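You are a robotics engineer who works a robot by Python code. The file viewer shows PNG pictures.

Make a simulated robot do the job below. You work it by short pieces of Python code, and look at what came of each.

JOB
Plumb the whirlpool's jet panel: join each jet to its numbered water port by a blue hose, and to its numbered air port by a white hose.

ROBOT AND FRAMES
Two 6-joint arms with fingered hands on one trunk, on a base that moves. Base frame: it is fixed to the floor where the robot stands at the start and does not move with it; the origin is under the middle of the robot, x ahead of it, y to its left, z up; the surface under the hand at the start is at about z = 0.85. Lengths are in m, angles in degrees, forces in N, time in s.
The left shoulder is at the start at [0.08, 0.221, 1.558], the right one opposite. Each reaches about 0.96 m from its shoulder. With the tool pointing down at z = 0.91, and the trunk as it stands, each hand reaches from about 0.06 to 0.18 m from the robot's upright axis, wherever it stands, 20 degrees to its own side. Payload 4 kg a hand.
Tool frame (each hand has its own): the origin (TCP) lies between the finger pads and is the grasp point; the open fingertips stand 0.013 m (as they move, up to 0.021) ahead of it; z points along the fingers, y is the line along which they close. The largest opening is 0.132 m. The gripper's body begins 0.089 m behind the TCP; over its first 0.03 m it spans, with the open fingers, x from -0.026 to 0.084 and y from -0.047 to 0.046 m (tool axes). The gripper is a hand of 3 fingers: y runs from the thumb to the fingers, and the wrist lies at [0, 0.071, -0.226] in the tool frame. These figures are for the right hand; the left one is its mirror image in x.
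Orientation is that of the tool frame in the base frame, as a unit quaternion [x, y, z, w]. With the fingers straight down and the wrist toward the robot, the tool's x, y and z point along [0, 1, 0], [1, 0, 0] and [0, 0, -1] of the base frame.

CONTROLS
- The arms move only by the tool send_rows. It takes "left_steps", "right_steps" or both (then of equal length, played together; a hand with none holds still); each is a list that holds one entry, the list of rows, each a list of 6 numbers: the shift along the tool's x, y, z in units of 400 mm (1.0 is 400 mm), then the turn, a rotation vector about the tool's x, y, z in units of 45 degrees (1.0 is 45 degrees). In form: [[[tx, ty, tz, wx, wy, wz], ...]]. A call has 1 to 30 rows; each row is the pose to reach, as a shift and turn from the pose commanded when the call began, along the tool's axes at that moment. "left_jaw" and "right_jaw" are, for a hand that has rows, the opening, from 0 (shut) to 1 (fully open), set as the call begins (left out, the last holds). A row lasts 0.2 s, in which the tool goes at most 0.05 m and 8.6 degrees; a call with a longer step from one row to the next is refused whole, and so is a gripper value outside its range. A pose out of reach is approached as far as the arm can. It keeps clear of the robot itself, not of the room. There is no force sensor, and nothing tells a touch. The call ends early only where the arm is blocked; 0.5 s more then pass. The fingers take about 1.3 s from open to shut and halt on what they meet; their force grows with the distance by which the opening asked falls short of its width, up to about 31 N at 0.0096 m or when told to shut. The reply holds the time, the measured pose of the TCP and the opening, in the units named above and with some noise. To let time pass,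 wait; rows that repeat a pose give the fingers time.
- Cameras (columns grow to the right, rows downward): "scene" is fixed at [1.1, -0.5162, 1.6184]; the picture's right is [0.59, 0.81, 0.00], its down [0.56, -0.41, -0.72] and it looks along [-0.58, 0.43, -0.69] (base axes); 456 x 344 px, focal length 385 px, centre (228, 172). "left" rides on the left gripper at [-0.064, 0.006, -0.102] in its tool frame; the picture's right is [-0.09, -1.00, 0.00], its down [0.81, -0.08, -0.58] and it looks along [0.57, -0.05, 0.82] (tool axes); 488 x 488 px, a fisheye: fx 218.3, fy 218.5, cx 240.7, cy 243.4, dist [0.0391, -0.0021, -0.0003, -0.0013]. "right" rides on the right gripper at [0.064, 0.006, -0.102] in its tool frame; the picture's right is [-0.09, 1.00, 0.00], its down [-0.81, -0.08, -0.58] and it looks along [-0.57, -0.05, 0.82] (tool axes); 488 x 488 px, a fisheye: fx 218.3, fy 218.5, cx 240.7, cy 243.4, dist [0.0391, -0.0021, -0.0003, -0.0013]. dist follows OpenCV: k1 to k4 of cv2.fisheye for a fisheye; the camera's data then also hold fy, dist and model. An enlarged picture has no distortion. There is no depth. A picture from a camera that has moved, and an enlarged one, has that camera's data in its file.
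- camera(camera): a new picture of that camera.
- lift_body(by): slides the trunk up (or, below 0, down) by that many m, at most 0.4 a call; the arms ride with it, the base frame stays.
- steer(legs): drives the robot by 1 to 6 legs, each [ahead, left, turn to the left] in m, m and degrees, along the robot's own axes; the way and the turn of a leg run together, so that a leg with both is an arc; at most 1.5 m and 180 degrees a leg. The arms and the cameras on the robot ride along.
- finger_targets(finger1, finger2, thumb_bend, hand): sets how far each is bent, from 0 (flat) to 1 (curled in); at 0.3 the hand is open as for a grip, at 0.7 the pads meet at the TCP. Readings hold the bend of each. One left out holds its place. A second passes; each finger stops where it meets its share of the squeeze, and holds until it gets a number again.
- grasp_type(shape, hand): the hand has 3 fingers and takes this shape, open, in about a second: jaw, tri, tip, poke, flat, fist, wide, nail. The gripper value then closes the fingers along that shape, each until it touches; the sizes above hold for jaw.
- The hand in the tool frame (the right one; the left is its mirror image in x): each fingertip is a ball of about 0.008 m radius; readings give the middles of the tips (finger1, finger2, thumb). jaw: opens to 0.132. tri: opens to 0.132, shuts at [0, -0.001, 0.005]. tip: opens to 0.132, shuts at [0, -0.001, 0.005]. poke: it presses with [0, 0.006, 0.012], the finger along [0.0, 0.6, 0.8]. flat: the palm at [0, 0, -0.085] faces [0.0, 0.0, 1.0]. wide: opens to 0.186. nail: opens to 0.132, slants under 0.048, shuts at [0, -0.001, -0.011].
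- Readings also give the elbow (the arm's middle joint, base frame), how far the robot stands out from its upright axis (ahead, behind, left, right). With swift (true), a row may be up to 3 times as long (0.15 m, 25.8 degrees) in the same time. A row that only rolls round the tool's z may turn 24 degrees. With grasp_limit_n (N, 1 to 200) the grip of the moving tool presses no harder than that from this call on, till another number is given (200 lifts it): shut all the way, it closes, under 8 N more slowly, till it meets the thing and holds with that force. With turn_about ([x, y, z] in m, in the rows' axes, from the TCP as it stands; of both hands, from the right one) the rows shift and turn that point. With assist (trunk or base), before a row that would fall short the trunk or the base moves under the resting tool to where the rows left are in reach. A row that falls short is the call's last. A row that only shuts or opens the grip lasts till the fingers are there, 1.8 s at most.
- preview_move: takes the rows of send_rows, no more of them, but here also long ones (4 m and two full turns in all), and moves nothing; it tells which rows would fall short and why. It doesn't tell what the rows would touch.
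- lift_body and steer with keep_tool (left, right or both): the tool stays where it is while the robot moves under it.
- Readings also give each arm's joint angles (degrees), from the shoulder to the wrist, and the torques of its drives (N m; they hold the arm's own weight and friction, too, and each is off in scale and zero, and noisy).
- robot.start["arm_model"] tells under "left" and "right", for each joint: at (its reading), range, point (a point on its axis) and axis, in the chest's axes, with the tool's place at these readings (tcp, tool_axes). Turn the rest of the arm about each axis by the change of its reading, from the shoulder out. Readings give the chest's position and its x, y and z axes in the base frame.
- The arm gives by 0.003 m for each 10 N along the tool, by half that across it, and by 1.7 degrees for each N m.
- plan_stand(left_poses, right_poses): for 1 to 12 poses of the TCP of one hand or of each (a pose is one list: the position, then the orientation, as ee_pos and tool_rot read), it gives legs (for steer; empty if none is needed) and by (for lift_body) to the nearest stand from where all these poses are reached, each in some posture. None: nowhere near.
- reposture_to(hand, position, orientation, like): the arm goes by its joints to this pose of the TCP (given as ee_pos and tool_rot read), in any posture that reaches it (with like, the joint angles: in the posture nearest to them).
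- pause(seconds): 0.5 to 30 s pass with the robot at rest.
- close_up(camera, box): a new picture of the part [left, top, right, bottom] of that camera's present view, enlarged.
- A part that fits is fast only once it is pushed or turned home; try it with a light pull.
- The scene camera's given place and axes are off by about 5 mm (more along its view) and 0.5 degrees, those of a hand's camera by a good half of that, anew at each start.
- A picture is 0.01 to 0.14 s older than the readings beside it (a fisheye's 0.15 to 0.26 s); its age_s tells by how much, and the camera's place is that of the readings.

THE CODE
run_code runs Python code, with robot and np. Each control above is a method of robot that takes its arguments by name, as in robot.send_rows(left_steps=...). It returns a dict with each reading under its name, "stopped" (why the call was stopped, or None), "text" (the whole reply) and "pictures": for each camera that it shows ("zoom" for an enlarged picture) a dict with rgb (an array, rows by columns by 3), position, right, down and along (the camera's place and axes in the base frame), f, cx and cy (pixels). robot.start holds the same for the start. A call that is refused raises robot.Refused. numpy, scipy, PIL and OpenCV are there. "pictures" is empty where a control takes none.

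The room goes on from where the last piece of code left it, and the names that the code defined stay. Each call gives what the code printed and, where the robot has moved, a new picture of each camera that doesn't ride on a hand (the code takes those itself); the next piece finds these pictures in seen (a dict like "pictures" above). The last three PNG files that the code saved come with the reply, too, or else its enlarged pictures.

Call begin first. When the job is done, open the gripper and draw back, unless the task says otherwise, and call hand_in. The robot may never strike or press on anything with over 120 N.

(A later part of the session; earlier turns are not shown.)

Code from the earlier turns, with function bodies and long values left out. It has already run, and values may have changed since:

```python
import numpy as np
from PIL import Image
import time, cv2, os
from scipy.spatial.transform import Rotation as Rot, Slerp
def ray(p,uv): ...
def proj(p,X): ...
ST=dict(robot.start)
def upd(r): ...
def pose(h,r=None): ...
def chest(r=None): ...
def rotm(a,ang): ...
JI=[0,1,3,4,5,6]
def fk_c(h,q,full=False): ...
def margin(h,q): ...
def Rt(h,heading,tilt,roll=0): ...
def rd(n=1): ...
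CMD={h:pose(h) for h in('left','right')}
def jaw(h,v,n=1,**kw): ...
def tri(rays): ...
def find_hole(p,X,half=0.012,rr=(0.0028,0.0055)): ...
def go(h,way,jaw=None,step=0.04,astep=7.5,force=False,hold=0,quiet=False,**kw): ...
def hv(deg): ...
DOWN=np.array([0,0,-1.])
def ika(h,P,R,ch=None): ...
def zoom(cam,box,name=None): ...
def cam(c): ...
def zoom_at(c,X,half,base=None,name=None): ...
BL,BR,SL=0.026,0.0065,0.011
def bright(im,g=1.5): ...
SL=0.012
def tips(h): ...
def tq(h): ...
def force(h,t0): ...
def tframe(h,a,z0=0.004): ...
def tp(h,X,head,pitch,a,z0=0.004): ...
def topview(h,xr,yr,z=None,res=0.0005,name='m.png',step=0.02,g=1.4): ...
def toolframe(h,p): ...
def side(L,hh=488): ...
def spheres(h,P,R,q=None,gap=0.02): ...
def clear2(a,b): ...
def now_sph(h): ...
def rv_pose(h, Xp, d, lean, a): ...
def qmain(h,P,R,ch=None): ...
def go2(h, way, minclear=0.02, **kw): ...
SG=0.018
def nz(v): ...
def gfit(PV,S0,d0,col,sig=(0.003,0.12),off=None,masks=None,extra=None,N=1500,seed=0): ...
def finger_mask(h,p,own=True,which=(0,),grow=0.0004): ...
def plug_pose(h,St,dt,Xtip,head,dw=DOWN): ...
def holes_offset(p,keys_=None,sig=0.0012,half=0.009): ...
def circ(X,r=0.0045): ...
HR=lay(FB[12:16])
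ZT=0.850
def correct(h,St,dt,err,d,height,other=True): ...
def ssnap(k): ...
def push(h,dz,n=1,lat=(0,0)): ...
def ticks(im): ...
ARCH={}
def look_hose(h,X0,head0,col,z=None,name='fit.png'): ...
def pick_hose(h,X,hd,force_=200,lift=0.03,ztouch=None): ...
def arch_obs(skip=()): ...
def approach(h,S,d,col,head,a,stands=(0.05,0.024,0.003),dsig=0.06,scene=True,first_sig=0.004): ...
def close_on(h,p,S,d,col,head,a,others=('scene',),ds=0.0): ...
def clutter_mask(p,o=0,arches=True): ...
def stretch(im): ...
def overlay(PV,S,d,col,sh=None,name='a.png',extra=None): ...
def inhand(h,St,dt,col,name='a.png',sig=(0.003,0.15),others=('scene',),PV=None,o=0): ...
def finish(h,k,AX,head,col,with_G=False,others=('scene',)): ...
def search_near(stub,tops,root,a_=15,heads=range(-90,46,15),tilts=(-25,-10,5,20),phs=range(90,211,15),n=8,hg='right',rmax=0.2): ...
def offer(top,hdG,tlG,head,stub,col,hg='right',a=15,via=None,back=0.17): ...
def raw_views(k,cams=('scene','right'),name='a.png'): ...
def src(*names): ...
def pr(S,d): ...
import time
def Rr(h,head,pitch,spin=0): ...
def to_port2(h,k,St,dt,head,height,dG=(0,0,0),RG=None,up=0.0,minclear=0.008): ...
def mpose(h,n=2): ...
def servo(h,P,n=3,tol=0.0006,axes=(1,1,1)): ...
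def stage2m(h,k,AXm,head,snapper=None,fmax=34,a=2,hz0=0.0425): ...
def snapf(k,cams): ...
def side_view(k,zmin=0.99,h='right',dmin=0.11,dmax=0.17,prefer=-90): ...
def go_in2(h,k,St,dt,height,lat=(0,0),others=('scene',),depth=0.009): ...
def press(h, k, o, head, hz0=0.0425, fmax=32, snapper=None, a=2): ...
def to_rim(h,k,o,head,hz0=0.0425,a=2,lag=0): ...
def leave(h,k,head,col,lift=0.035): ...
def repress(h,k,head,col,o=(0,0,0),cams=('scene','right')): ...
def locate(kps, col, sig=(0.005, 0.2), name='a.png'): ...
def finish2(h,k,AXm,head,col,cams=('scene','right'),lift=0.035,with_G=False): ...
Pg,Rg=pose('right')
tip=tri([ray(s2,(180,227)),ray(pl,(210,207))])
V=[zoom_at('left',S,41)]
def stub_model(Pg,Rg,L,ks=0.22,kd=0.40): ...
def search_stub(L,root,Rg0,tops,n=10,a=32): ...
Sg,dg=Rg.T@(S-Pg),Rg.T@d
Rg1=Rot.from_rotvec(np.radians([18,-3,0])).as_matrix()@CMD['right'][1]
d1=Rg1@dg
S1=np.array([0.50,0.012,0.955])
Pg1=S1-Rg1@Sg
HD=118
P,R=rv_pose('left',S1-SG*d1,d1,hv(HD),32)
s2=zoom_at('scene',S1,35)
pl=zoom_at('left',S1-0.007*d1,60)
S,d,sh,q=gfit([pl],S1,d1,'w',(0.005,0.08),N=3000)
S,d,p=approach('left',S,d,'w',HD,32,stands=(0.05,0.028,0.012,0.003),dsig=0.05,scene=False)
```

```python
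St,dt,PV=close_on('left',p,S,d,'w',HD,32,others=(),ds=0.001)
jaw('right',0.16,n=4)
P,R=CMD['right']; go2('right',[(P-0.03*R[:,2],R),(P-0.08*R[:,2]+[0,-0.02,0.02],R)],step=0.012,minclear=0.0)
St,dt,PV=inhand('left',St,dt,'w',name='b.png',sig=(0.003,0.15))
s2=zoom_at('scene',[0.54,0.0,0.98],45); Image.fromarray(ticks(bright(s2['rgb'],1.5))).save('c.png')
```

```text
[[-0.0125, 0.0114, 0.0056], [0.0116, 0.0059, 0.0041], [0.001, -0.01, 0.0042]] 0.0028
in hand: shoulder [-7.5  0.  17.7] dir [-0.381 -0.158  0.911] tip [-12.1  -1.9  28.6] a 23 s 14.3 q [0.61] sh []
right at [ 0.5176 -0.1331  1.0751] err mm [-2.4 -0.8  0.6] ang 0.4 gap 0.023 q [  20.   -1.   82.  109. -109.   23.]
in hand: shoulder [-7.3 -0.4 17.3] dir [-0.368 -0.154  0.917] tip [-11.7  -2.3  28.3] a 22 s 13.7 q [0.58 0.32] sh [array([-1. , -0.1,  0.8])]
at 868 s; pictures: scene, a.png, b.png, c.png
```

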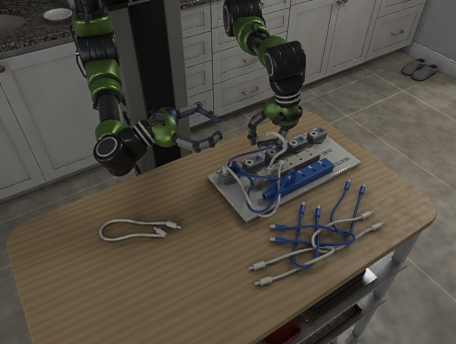

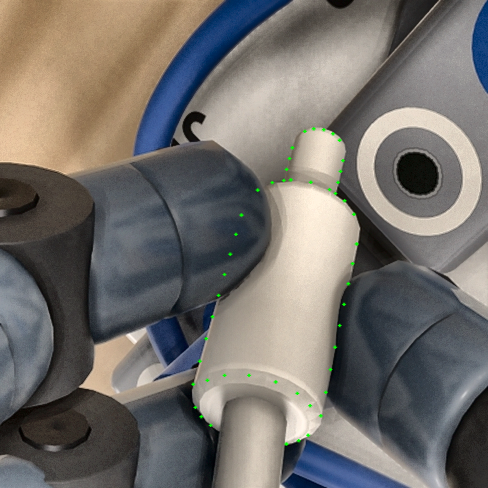

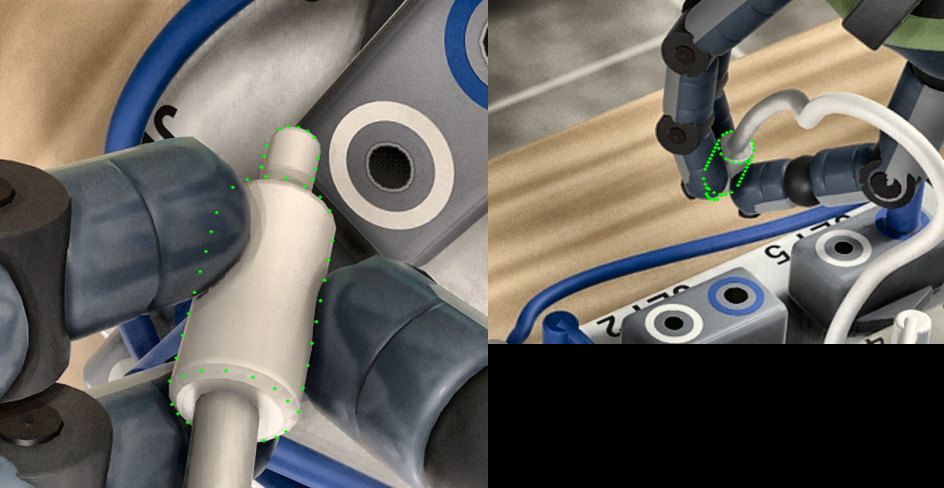

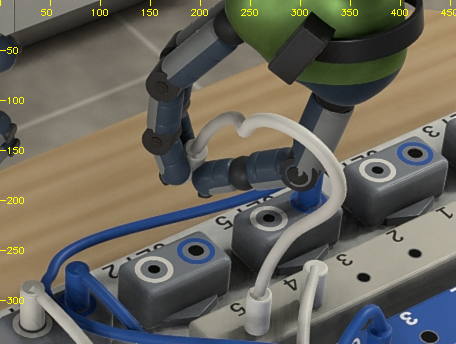

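```python
k='J5a'; HD=108
tg=plug_pose('left',St,dt,HR[k]+[0.008,0,0.04],HD)
go2('left',[tg],step=0.012,astep=4)
VP=side_view(k,zmin=1.0)
P,R=CMD['right']; go2('right',[(P+[0,-0.08,0.03],R),(np.array([0.50,-0.16,1.09]),Rt('right',-10,10)),(VP[0]+[0,-0.06,0.03],VP[1])],step=0.03,astep=7,jaw=0.6)
go2('right',VP,jaw=1.0)
St,dt,PV=inhand('left',St,dt,'w',name='a.png',others=('scene','right'),sig=(0.002,0.1))
Image.fromarray(side([ticks(bright(zoom_at(c,HR[k]+[0,0,0.02],60 if c!='scene' else 35)['rgb'],1.3)) for c in ('left','scene','right')])).save('b.png')
```

```text
left at [0.5169 0.0603 0.9655] err mm [-1.8 -1.4  1.4] ang 0.5 gap 0.0042 q [ -13.    2.  104.    0.  -69. -143.]
(np.float64(0.3202287488343942), array([ 0.4891, -0.047 ,  1.    ]), -50, -50, -75, 29, 32)
check right rows 27 bad 2 margin 0 maxstep 7 q [  8.  15.  86.  61. -95. 161.]
Traceback (most recent call last):
  File "code175", line 6, in <module>
    P,R=CMD['right']; go2('right',[(P+[0,-0.08,0.03],R),(np.array([0.50,-0.16,1.09]),Rt('right',-10,10)),(VP[0]+[0,-0.06,0.03],VP[1])],step=0.03,astep=7,jaw=0.6)
                      ~~~^^^^^^^^^^^^^^^^^^^^^^^^^^^^^^^^^^^^^^^^^^^^^^^^^^^^^^^^^^^^^^^^^^^^^^^^^^^^^^^^^^^^^^^^^^^^^^^^^^^^^^^^^^^^^^^^^^^^^^^^^^^^^^^^^^^^^^^^
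  File "code59", line 9, in go2
    return go(h,way,**kw)
  File "code15", line 8, in go
    check(h,rows); raise RuntimeError('path not feasible')
                   ^^^^^^^^^^^^^^^^^^^^^^^^^^^^^^^^^^^^^^^
RuntimeError: path not feasible
at 870 s; pictures: scene
```

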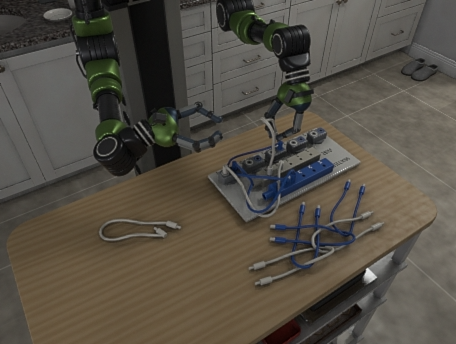

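```python
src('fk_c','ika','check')
def fkw(h,q):
    o=fk_c(h,q,True); cc,CC=chest(); return cc+CC@o[0],CC@o[1]
def jway(h,P,R,q0=None,n=8):
    q0=np.array(ST[h+'_joint angles']) if q0 is None else q0
    q1=min(ika(h,P,R),key=lambda q:np.abs(q-q0).max()); 
    return [fkw(h,q0+(q1-q0)*t) for t in np.linspace(0,1,n+1)[1:-1]]+[(P,R)]
W=jway('right',VP[0]+[0,-0.06,0.03],VP[1]); print(np.array([w[0] for w in W]))
```

```text
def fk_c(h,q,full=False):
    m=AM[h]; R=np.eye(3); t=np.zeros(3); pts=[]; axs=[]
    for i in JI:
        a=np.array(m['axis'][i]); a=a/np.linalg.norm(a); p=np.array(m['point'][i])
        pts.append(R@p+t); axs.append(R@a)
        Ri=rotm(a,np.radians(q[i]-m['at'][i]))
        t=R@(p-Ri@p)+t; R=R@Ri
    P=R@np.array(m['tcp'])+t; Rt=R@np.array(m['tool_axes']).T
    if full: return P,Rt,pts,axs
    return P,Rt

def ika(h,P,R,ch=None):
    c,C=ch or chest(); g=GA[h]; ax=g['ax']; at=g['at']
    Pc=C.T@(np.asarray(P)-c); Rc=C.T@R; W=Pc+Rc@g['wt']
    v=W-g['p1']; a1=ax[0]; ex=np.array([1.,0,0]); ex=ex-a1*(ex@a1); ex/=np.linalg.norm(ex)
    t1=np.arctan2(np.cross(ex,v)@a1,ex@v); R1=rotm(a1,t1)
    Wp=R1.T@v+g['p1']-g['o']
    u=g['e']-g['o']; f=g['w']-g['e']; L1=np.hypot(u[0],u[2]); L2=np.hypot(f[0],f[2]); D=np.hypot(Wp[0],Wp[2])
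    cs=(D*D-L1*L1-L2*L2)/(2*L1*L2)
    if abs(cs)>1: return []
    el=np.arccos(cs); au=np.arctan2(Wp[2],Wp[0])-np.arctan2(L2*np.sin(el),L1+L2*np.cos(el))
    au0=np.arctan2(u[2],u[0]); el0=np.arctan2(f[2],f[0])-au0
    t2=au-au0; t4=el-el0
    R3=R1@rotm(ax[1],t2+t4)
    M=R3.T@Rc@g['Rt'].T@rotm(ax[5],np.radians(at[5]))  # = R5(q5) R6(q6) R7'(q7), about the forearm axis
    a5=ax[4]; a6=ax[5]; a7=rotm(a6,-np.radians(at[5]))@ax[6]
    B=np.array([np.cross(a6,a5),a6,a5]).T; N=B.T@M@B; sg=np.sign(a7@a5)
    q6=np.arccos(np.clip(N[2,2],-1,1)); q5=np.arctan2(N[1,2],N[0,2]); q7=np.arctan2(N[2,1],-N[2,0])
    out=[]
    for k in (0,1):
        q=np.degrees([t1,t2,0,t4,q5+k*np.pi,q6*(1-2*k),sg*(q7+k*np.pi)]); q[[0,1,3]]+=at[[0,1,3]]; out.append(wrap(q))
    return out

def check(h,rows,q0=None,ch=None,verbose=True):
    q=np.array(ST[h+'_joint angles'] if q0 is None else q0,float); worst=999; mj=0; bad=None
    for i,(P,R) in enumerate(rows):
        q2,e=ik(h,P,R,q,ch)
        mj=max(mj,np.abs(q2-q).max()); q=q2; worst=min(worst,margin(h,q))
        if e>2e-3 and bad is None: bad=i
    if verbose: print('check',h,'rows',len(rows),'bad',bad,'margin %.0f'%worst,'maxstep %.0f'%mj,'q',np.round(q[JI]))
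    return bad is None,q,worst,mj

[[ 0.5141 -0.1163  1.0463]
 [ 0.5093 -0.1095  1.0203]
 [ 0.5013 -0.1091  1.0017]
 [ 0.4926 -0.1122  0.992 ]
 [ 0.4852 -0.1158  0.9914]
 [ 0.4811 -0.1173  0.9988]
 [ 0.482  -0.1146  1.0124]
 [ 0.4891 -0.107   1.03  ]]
at 870 s; pictures: none, as the robot has not moved
```

```python
def goj(h,P,R,bump=0.04,zfloor=0.965,**kw):
    W=jway(h,P,R); n=len(W); W=[(w[0]+[0,0,bump*np.sin(np.pi*(i+1)/n)],w[1]) for i,w in enumerate(W)]
    zm=min((lambda s:(s[0][:,2]-s[1]).min())(spheres(h,*w,qmain(h,*w),0.08)) for w in W[:-1])
    if zm<zfloor: raise RuntimeError('low %.3f'%zm)
    kw.setdefault('step',0.035); kw.setdefault('astep',8)
    return go2(h,W,**kw)
goj('right',VP[0]+[0,-0.06,0.03],VP[1],bump=0.05,jaw=0.6)
go2('right',VP,jaw=1.0)
St,dt,PV=inhand('left',St,dt,'w',name='a.png',others=('scene','right'),sig=(0.002,0.1))
Image.fromarray(side([ticks(bright(zoom_at(c,HR[k]+[0,0,0.02],60 if c!='scene' else 35)['rgb'],1.3)) for c in ('left','scene','right')])).save('b.png')
```

```text
right at [ 0.4896 -0.1058  1.0287] err mm [ 0.5  1.2 -1.3] ang 0.5 gap 0.0783 q [  8.  13.  88.  61. -95. 161.]
right at [ 0.4904 -0.0475  1.001 ] err mm [ 1.3 -0.5  1. ] ang 0.3 gap 0.1301 q [  0.  13.  84.  60. -87. 161.]
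in hand: shoulder [-7.8 -0.8 15.9] dir [-0.435 -0.178  0.883] tip [-13.   -2.9  26.5] a 26 s 12.6 q [0.56 0.31 0.38] sh [array([-0.3, -0.6, -0.1]), array([-3.2, -2.2,  1.5])]
at 880 s; pictures: scene, a.png, b.png
```

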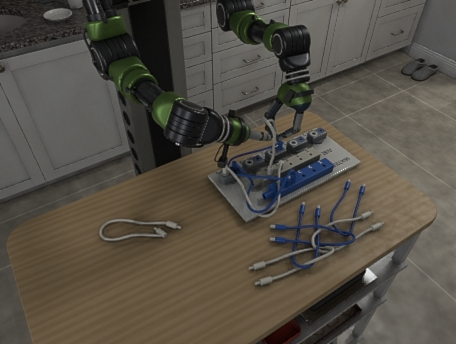

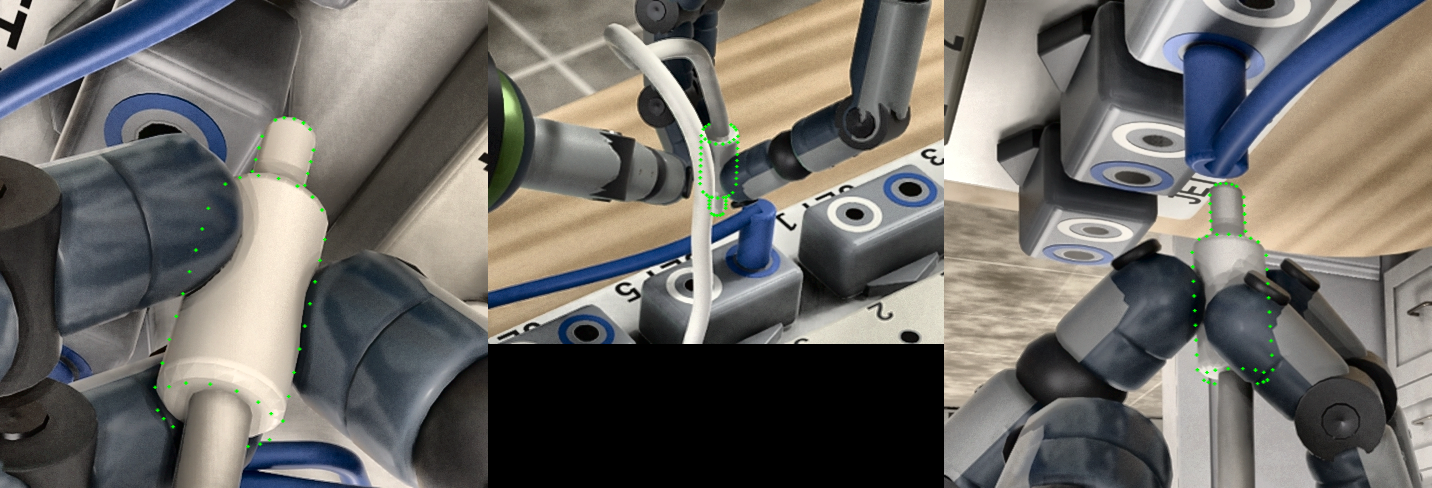

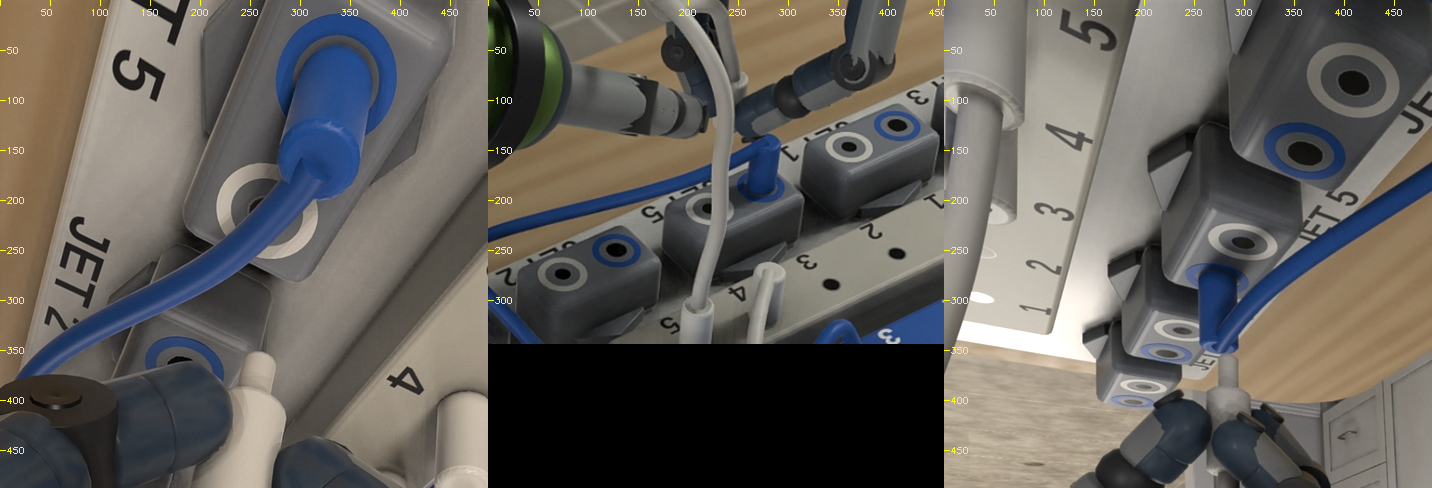

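```python
def align3(h,k,St,dt,col,cams=('scene','right'),sig=(0.0012,0.04),refit=True,name='a.png'):
    rd(); P,R=pose(h); X=(P+R@(St+0.004*dt)+HR[k])/2+[0,0,0.006]; PV=[]; info=[]
    for c in (h,)+tuple(cams):
        base=cam(c); p=zoom_at(c,X,20 if c=='scene' else (50 if c==h else 41),base)
        pw=zoom_at(c,HR[k]+0.02*nz((base['position']-HR[k])*[1,1,0]),45 if c=='scene' else 85,base)
        o,ks=holes_offset(pw,sig=0.002); o=np.zeros(3) if o is None else o
        f=find_hole(p,HR[k]+o,0.007); own=f is not None and np.linalg.norm(f[0]-HR[k]-o)<0.002
        if own: o=f[0]-HR[k]
        if c==h: Pc,Rc=toolframe(h,p); Pc=Pc-o; fm=finger_mask(h,p)
        PV.append(dict(p,position=p['position']-o)); info.append((c,np.round(o*1000,1).tolist(),len(ks),bool(own)))
    S0,d0=Pc+Rc@St,Rc@dt; e0=S0+SL*d0-HR[k]
    print(info); S,d,sh,q=S0,d0,None,None
    if refit:
        masks=[fm|clutter_mask(PV[0])]+[clutter_mask(p) for p in PV[1:]]
        S,d,sh,q=gfit(PV,S0,d0,col,sig,off=[0.0003]+[0.0004]*len(cams),masks=masks)
    def ex(im,p,i):
        for uv in proj(p,circ(HR[k],0.0045 if col=='b' else 0.0036))[::2]: cv2.circle(im,tuple(np.round(uv*16).astype(int)),14,(255,255,0),-1,cv2.LINE_AA,4)
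    overlay(PV,S,d,col,None,name,ex); e=S+SL*d-HR[k]
    print('tip-hole: kinematic',np.round(e0*1000,1),'fitted',np.round(e*1000,1),'tilt',np.round(np.degrees(d[:2]),1),q)
    return e,d,PV
lag=(CMD['left'][0]-pose('left')[0])*[1,1,0]
go2('left',[plug_pose('left',St,dt,HR[k]+[0.022,0,0.03]+lag,HD),plug_pose('left',St,dt,HR[k]+[0.022,0,0.006]+lag,HD),plug_pose('left',St,dt,HR[k]+[0.002,0,0.006]+lag,HD)],step=0.007,astep=3,quiet=True)
err,d,PV=align3('left',k,St,dt,'w')
```

```text
[('left', [1.7, -0.4, 2.0], 1, False), ('scene', [-0.0, 0.0, 0.1], 7, False), ('right', [-2.8, 1.9, 0.7], 3, True)]
tip-hole: kinematic [ 3.5 -0.1  5.9] fitted [ 3.9 -1.4  4.7] tilt [ 1.7 -2. ] [0.4  0.33 0.42]
at 886 s; pictures: scene, a.png
```

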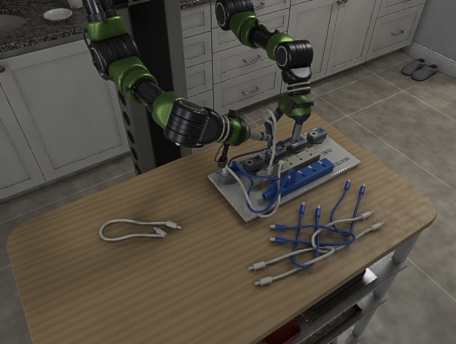

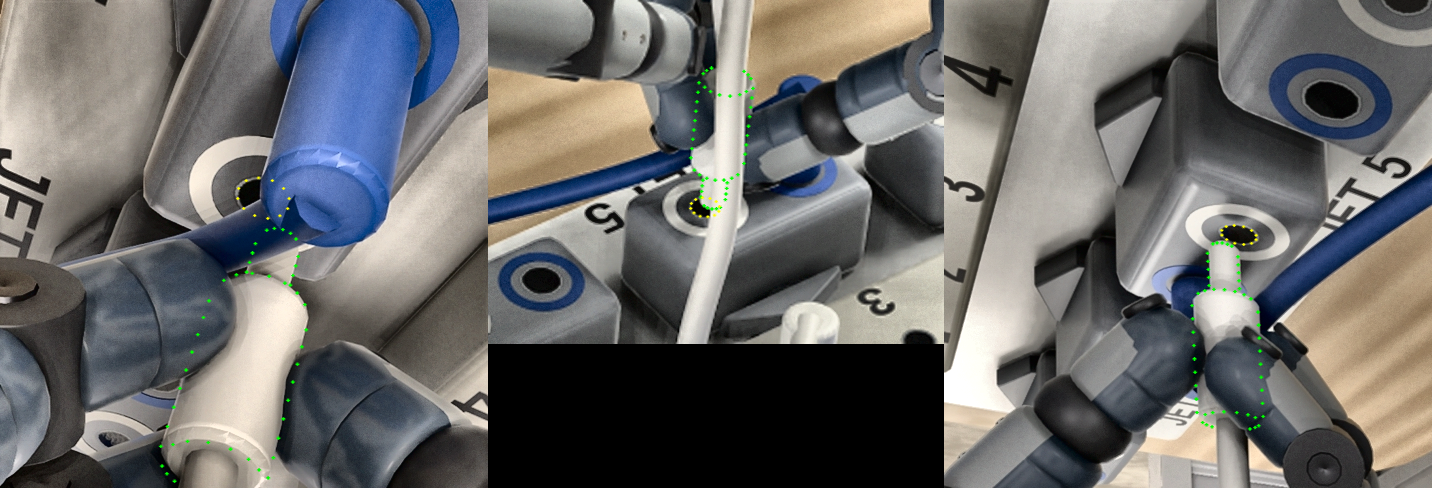

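```python
correct('left',St,dt,err,d,0.003,other=False)
err,d,PV=align3('left',k,St,dt,'w')
Image.fromarray(side([stretch(bright(zoom_at(c,HR[k]+[0,0,0.006],41 if c!='scene' else 12)['rgb'],1.3)) for c in ('scene','right')])).save('b.png')
```

```text
[('left', [0.0, 0.0, 0.0], 0, False), ('scene', [-0.0, 0.1, 0.0], 7, False), ('right', [-2.6, 1.6, 0.7], 3, False)]
tip-hole: kinematic [1.7 1.4 3.4] fitted [0.7 0.4 2.4] tilt [-0.3 -0.6] [0.37 0.36 0.39]
at 887 s; pictures: scene, a.png, b.png
```

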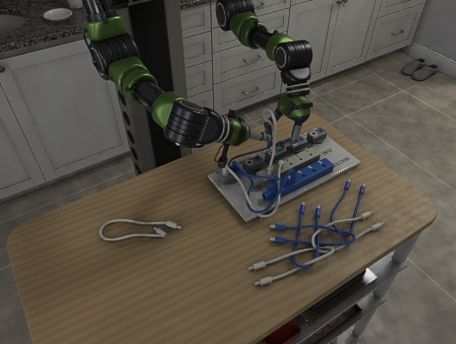

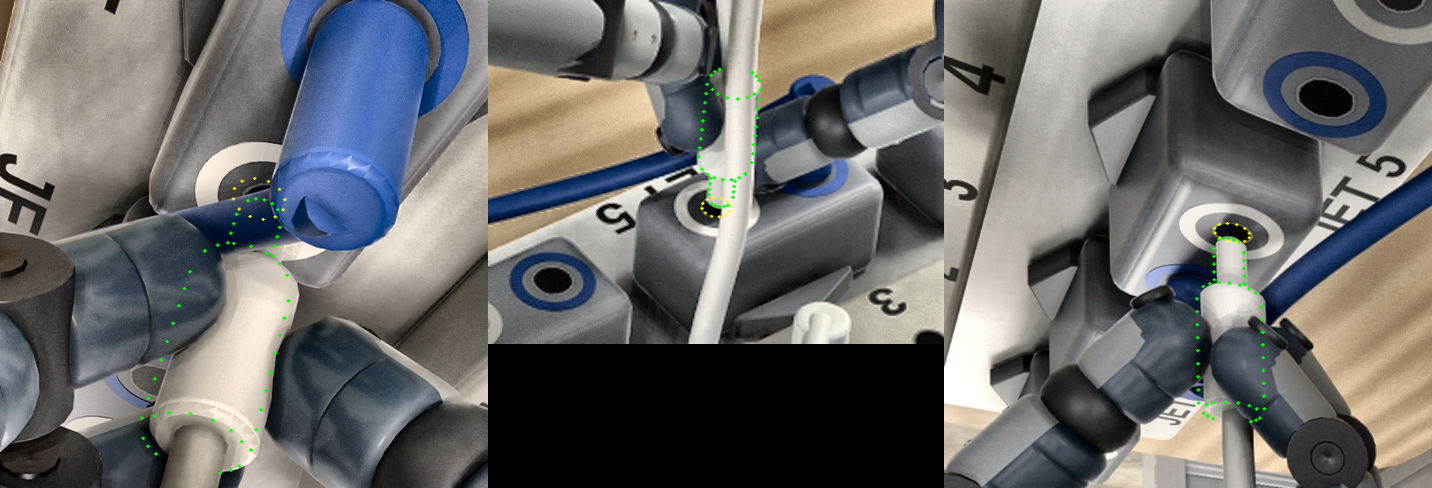

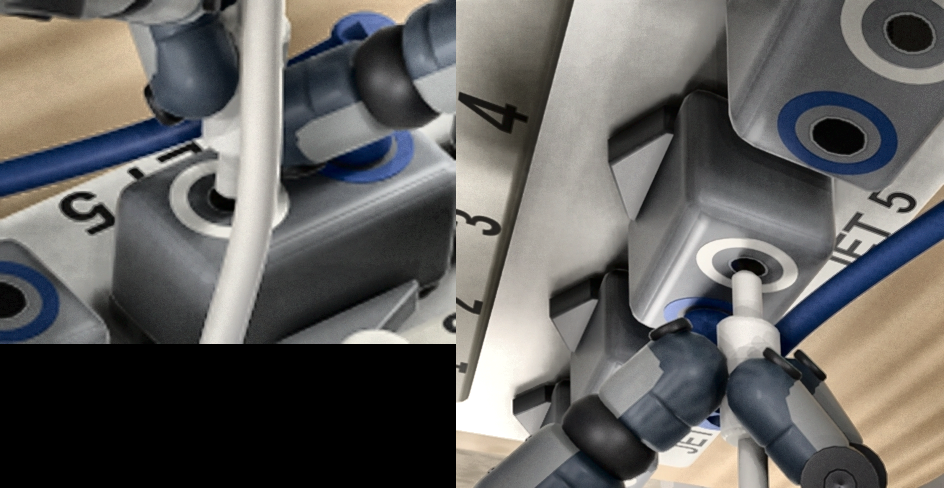

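```python
AXm=go_in2('left',k,St,dt,0.0025,lat=(-0.0005,-0.0004),others=('scene','right'))
```

```text
stage1 (cmd, meas, F) [(1.5, 0.2, 2.9), (4.0, 1.5, 4.2), (6.5, 2.8, 7.1), (9.0, 4.1, 10.5)]
axis (measured) [-1.1  1.   5. ]
at 891 s; pictures: scene, b.png
```

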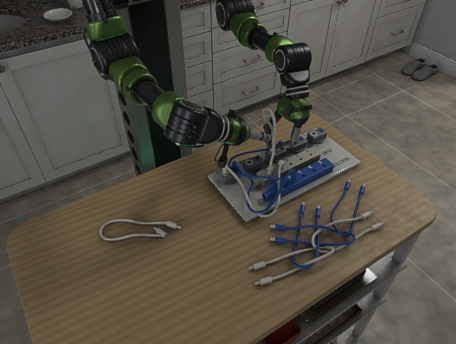

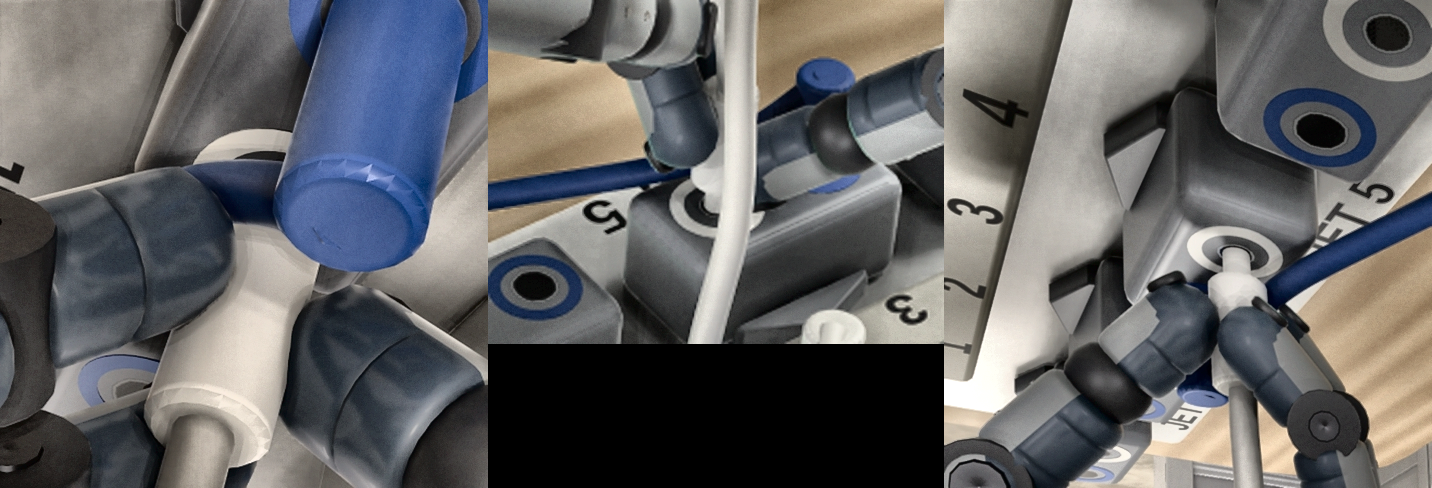

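```python
t0=tq('left'); z0=pose('left')[0][2]
for i in range(3):
    P0,R0=CMD['left']; piv=P0+R0@(St-0.0126*dt); Dm=rotm(np.cross(hv(HD),[0,0,1.]),np.radians(3.5))
    R1=Dm@R0; 
    if i==0: print('tool z before/after',R0[:,2],R1[:,2])
    go('left',(piv+Dm@(P0-piv)-[0,0,0.0007],R1),quiet=True); print(round((z0-pose('left')[0][2])*1000,1),np.round(force('left',t0),1),tips('left')[:,2]-HR[k][2])
Image.fromarray(side([stretch(bright(zoom_at(c,HR[k]+[0,0,0.010],44 if c!='scene' else 18)['rgb'],1.3)) for c in('left','scene','right')])).save('b.png')
```

```text
tool z before/after [-0.0814 -0.4352 -0.8967] [-0.0986 -0.3824 -0.9187]
1.8 [-2.9  0.9  3.4] [0.017  0.0269 0.0185]
1.9 [-2.9  0.3  4.4] [0.0173 0.026  0.019 ]
2.0 [-3.   0.2  4.3] [0.0179 0.0251 0.0188]
at 893 s; pictures: scene, b.png
```

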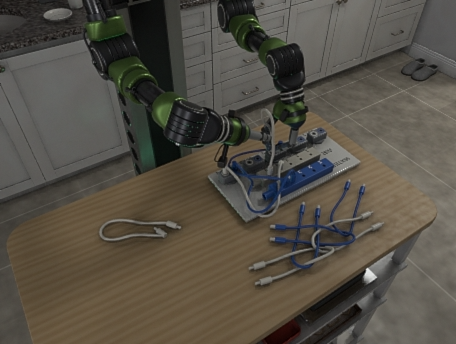

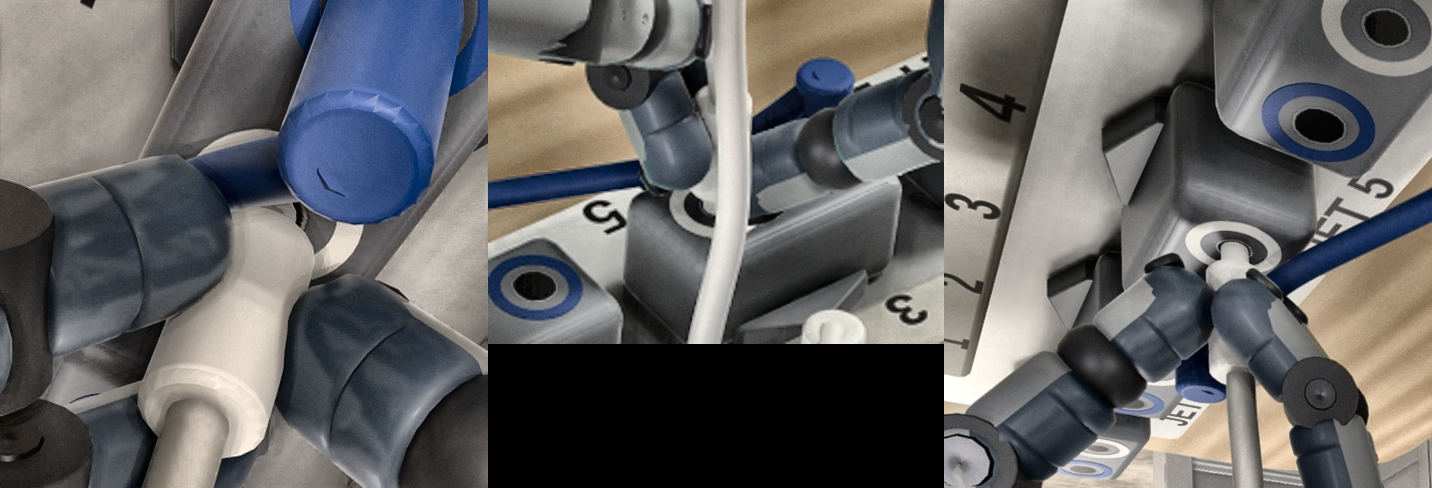

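```python
push('left',-0.003)
S,d,PV=finish2('left',k,HR[k]+[0.0006,0.0008,0],HD,'w',cams=('scene','right'))
```

```text
servo [-0.1 -0.9  0.2]
press (tips above face, F, x, y) [(39.8, 7.0, -0.1, -1.2), (39.3, 12.0, 1.3, -0.2), (37.9, 15.0, -0.8, 0.3), (36.6, 20.0, 1.3, -1.3), (35.0, 19.0, -0.4, -0.9), (34.7, 21.0, -0.2, -0.4), (34.2, 23.0, -0.1, 1.0), (34.4, 23.0, 0.8, 0.1), (34.0, 23.0, 0.5, -0.2), (32.8, 24.0, -0.1, 0.1), (27.5, 20.0, -1.1, 1.0)]
J5a shoulder above face 0.8 mm tilt [-1.5 -2.1] [0.49 0.29] ['J1w', 'J1a']
at 915 s; pictures: scene, b.png, a.png
```

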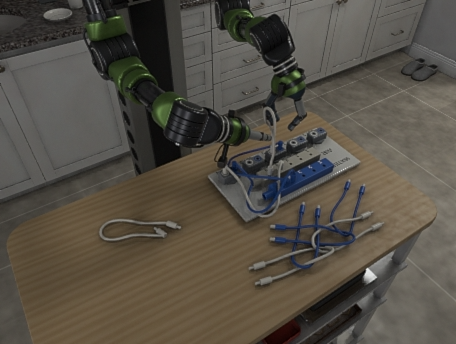

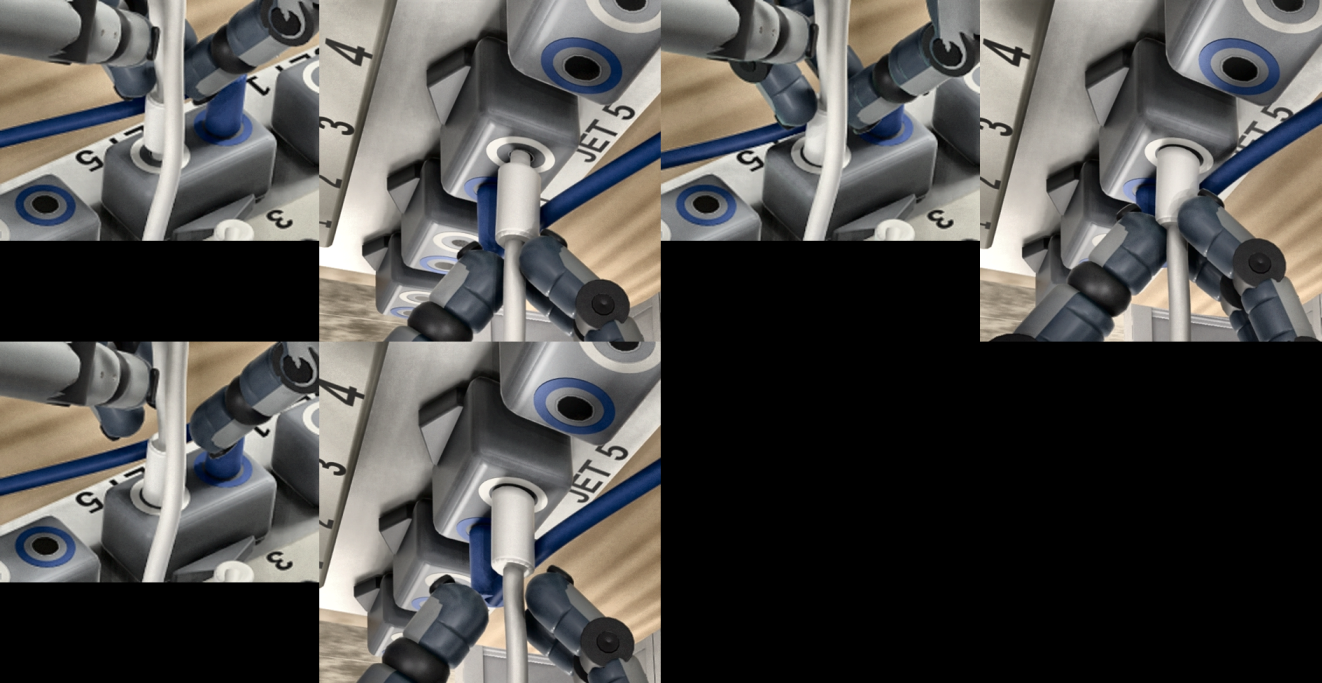

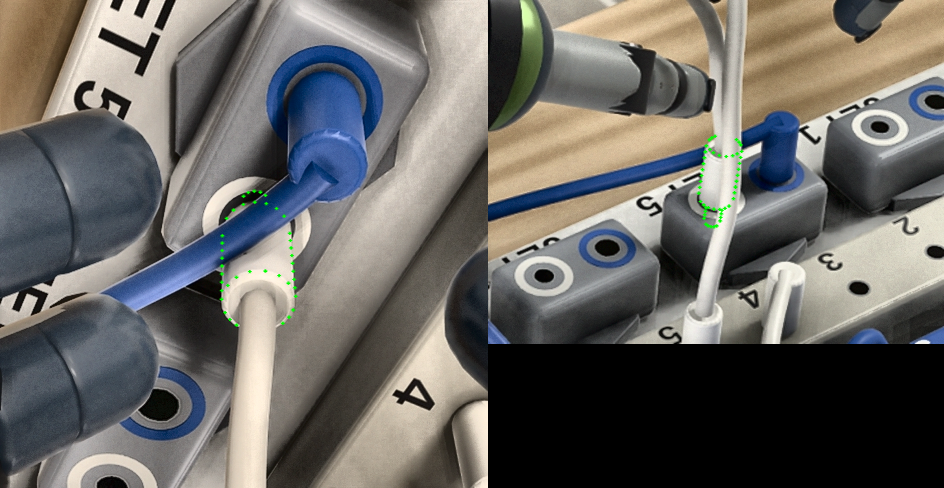

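```python
def depth_cam(c,k,col,name='b.png'):
    base=cam(c); p=zoom_at(c,HR[k]+[0,0,0.012],41,base)
    pw=zoom_at(c,HR[k]+0.02*nz((base['position']-HR[k])*[1,1,0]),85,base); o,ks=holes_offset(pw,sig=0.002); o=np.zeros(3) if o is None else o
    p=dict(p,position=p['position']-o)
    def pr(S,d):
        Y=S+d*((HR[k][2]-S[:,2])/d[:,2])[:,None]; return -0.5*(((Y-HR[k])[:,:2]/0.0003)**2).sum(1)
    S,d,sh,q=gfit([p],HR[k]+[0,0,0.001],DOWN,col,(0.003,0.04),off=[0.0002],extra=pr)
    if name: overlay([p],S,d,col,sh,name)
    print(k,c,'shoulder above face %.1f mm'%((S[2]-HR[k][2])*1000),np.round(np.degrees(d[:2]),1),q,ks); return p
depth_cam('right','J5a','w')
P,R=CMD['left']; go2('left',[(P+0.05*hv(HD)+[0,0,0.02],R),(np.array([0.57,0.17,1.08]),Rt('left',110,10))],step=0.03,jaw=1.0)
P,R=CMD['right']; go2('right',[(P+[0,-0.07,0.03],R),(np.array([0.58,-0.22,1.10]),Rt('right',-45,-10))],step=0.03)
s1=zoom('scene',[205,95,345,200]); s2=zoom('scene',[235,170,395,291]); Image.fromarray(side([ticks(bright(s['rgb'],1.5)) for s in(s1,s2)],344)).save('c.png')
```

```text
J5a right shoulder above face -0.9 mm [-1.3 -1.4] [0.51] ['W1', 'J3a', 'J1w', 'J1a', 'J2w', 'J2a']
left at [0.57   0.1684 1.0803] err mm [ 0.  -1.6  0.3] ang 0.3 gap 0.1315 q [ -14.   16.  107.  -28.  -91. -158.]
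right at [ 0.5788 -0.2206  1.1001] err mm [-1.2 -0.6  0.1] ang 0.5 gap 0.1302 q [   9.   21.  102.   38. -101.  144.]
at 919 s; pictures: scene, b.png, c.png
```

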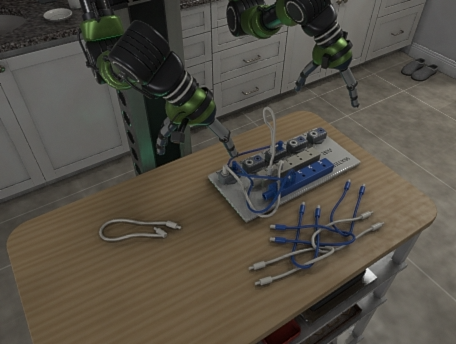

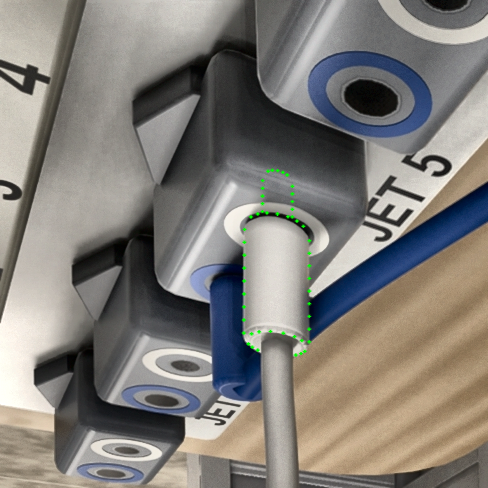

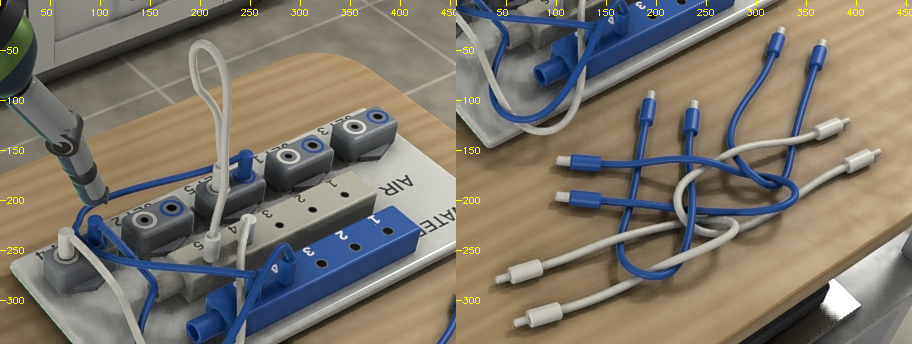

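```python
ARCH['A5']=np.array([HR['A5'],HR['A5']+[0,0,0.06],[0.565,0.015,1.02],[0.535,0.03,1.06],[0.51,0.05,1.02],HR['J5a']+[0,0,0.06],HR['J5a']])
go2('left',(np.array([0.74,0.03,1.08]),Rt('left',90,20)),step=0.04)
p1=topview('left',(0.62,0.90),(-0.24,0.23),z=0.856,res=0.0005,name='m.png')
sA=zoom('scene',[245,175,345,250]); sB=zoom('scene',[290,175,390,250]); sC=zoom('scene',[245,215,345,290])
Image.fromarray(side([bright(s['rgb'],1.6) for s in(sA,sB,sC)],344)).save('c.png')
```

```text
left at [0.7405 0.028  1.0795] err mm [ 0.5 -2.  -0.5] ang 0.2 gap 0.1316 q [ -25.   47.   52.  -33.  -70. -159.]
at 921 s; pictures: scene, m.png, c.png
```

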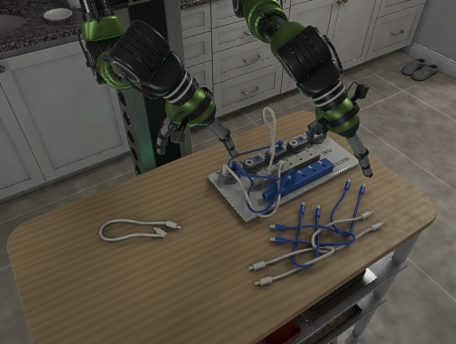

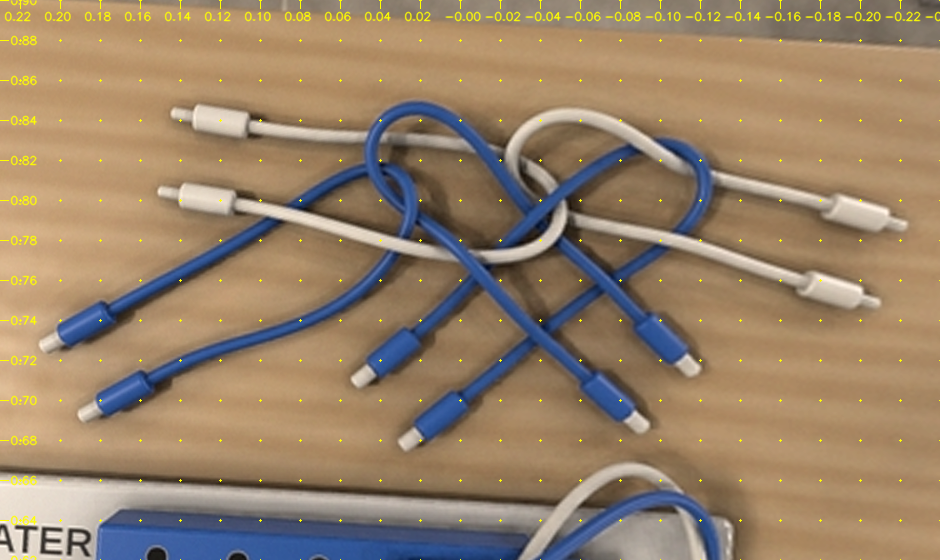

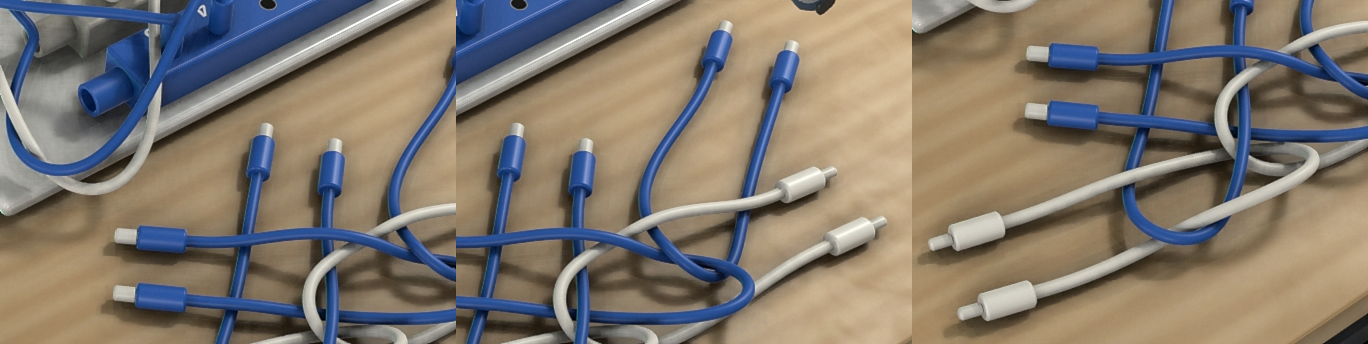

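```python
go2('left',[(np.array([0.68,0.16,1.12]),Rt('left',100,20)),tp('left',[0.62,0.29,1.05],112,90,35)],step=0.04,jaw=0.3)
go2('right',(np.array([0.56,-0.36,1.04]),Rt('right',-60,-5)),step=0.04)
p2=topview('right',(0.42,0.68),(-0.50,-0.24),res=0.0004,name='a.png')
```

```text
left at [0.6169 0.293  1.0524] err mm [-2.2  0.9 -0.9] ang 0.4 gap 0.0398 q [  22.   13.   99.   28.  -69. -166.]
right at [ 0.5602 -0.3604  1.0409] err mm [ 0.2 -0.4  0.9] ang 0.5 gap 0.1302 q [ 24.  16. 100.  35. -92. 136.]
at 926 s; pictures: scene, a.png
```

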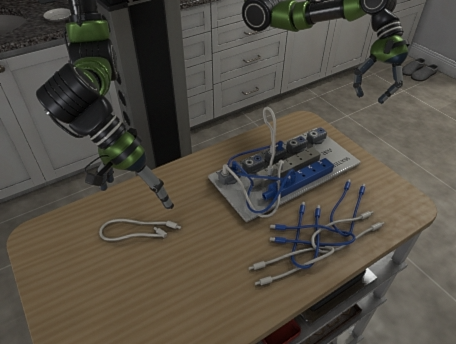

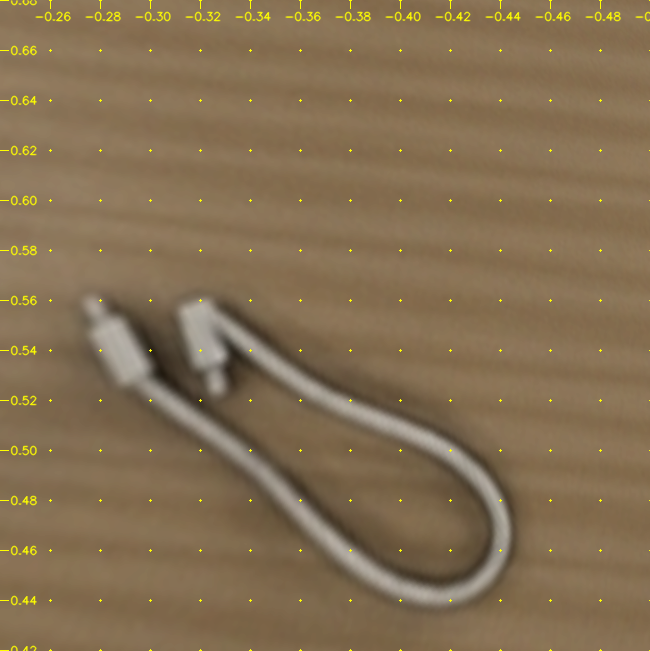

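```python
X=np.array([0.511,-0.390,ZT+0.004])
for hd in (-110,-105,-100,-95):
    P,R=tp('right',X+[0,0,.006],hd,0,90); q=qmain('right',P,R); q2=qmain('right',P+[0,0,0.04],R); print(hd,np.round(q[JI]),round(margin('right',q)),round(margin('right',q2)))
go2('right',tp('right',X+[0,0,.07],-95,0,80),jaw=0.25)
X,hd=look_hose('right',X,-108,'w')
```

```text
-110 [ 22.   2.  88.   1. -50. 178.] -6 -6
-105 [ 23.   2.  88.   6. -51. 170.] 2 1
-100 [ 23.   2.  88.  11. -51. 163.] 9 8
-95 [ 24.   3.  87.  15. -53. 156.] 16 14
right at [ 0.5114 -0.3875  0.9306] err mm [0.3 1.8 2.7] ang 0.4 gap 0.0367 q [ 19.  -0. 101.   2. -59. 162.]
hose [ 0.5119 -0.3904  0.8535] heading -113.0 score 1.56
at 928 s; pictures: scene, fit.png
```

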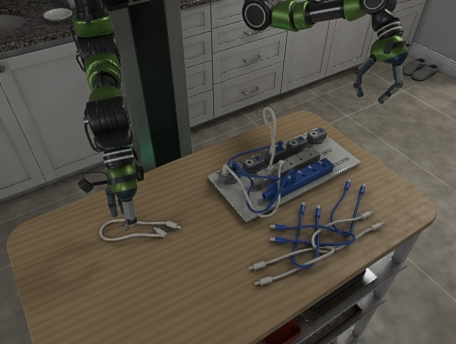

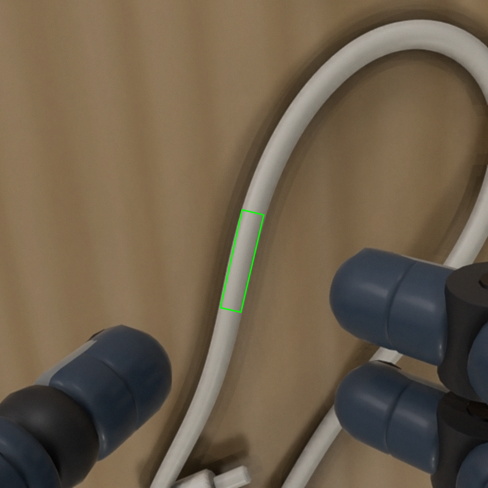

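```python
pick_hose('right',X,-102,force_=14,lift=0.02)
go2('right',[(np.array([0.54,-0.39,0.97]),Rt('right',-92,0)),(np.array([0.58,-0.38,1.10]),Rt('right',-75,5)),(np.array([0.60,-0.36,1.22]),Rt('right',-60,10))],step=0.015,astep=5)
print(ST['right_fingertips']); a_=bright(zoom('scene',[40,60,240,211])['rgb'],1.4)
go2('right',[(np.array([0.62,-0.20,1.27]),Rt('right',-10,35)),(np.array([0.62,0.03,1.27]),Rt('right',35,55)),(np.array([0.60,0.12,1.23]),Rt('right',38,55))],step=0.025,astep=6)
upd(robot.pause(seconds=1.5))
s2=zoom_at('scene',[0.63,0.13,1.12],62); pl=zoom_at('left',[0.65,0.13,1.08],90)
Image.fromarray(side([a_,ticks(bright(s2['rgb'],1.5)),ticks(bright(pl['rgb'],1.3))])).save('a.png')
```

```text
touch after 4 steps, lag 0.0020 tips z [0.8587 0.859  0.8602]
closed [ 0.0064  0.0056 -0.01  ]
lifted [ 0.0064  0.0064 -0.0091]
right at [ 0.5987 -0.3604  1.2206] err mm [-1.3 -0.4  0.6] ang 0.3 gap 0.0001 q [  18.   30.  113.   24. -106.  142.]
[[0.0127, 0.006, 0.0045], [-0.0118, 0.0062, 0.0048], [0.0002, -0.0091, 0.0043]]
right at [0.597  0.1189 1.2287] err mm [-3.  -1.1 -1.3] ang 0.6 gap 0.0001 q [-22.  20. 111.  52. -88.  73.]
at 953 s; pictures: scene, a.png
```

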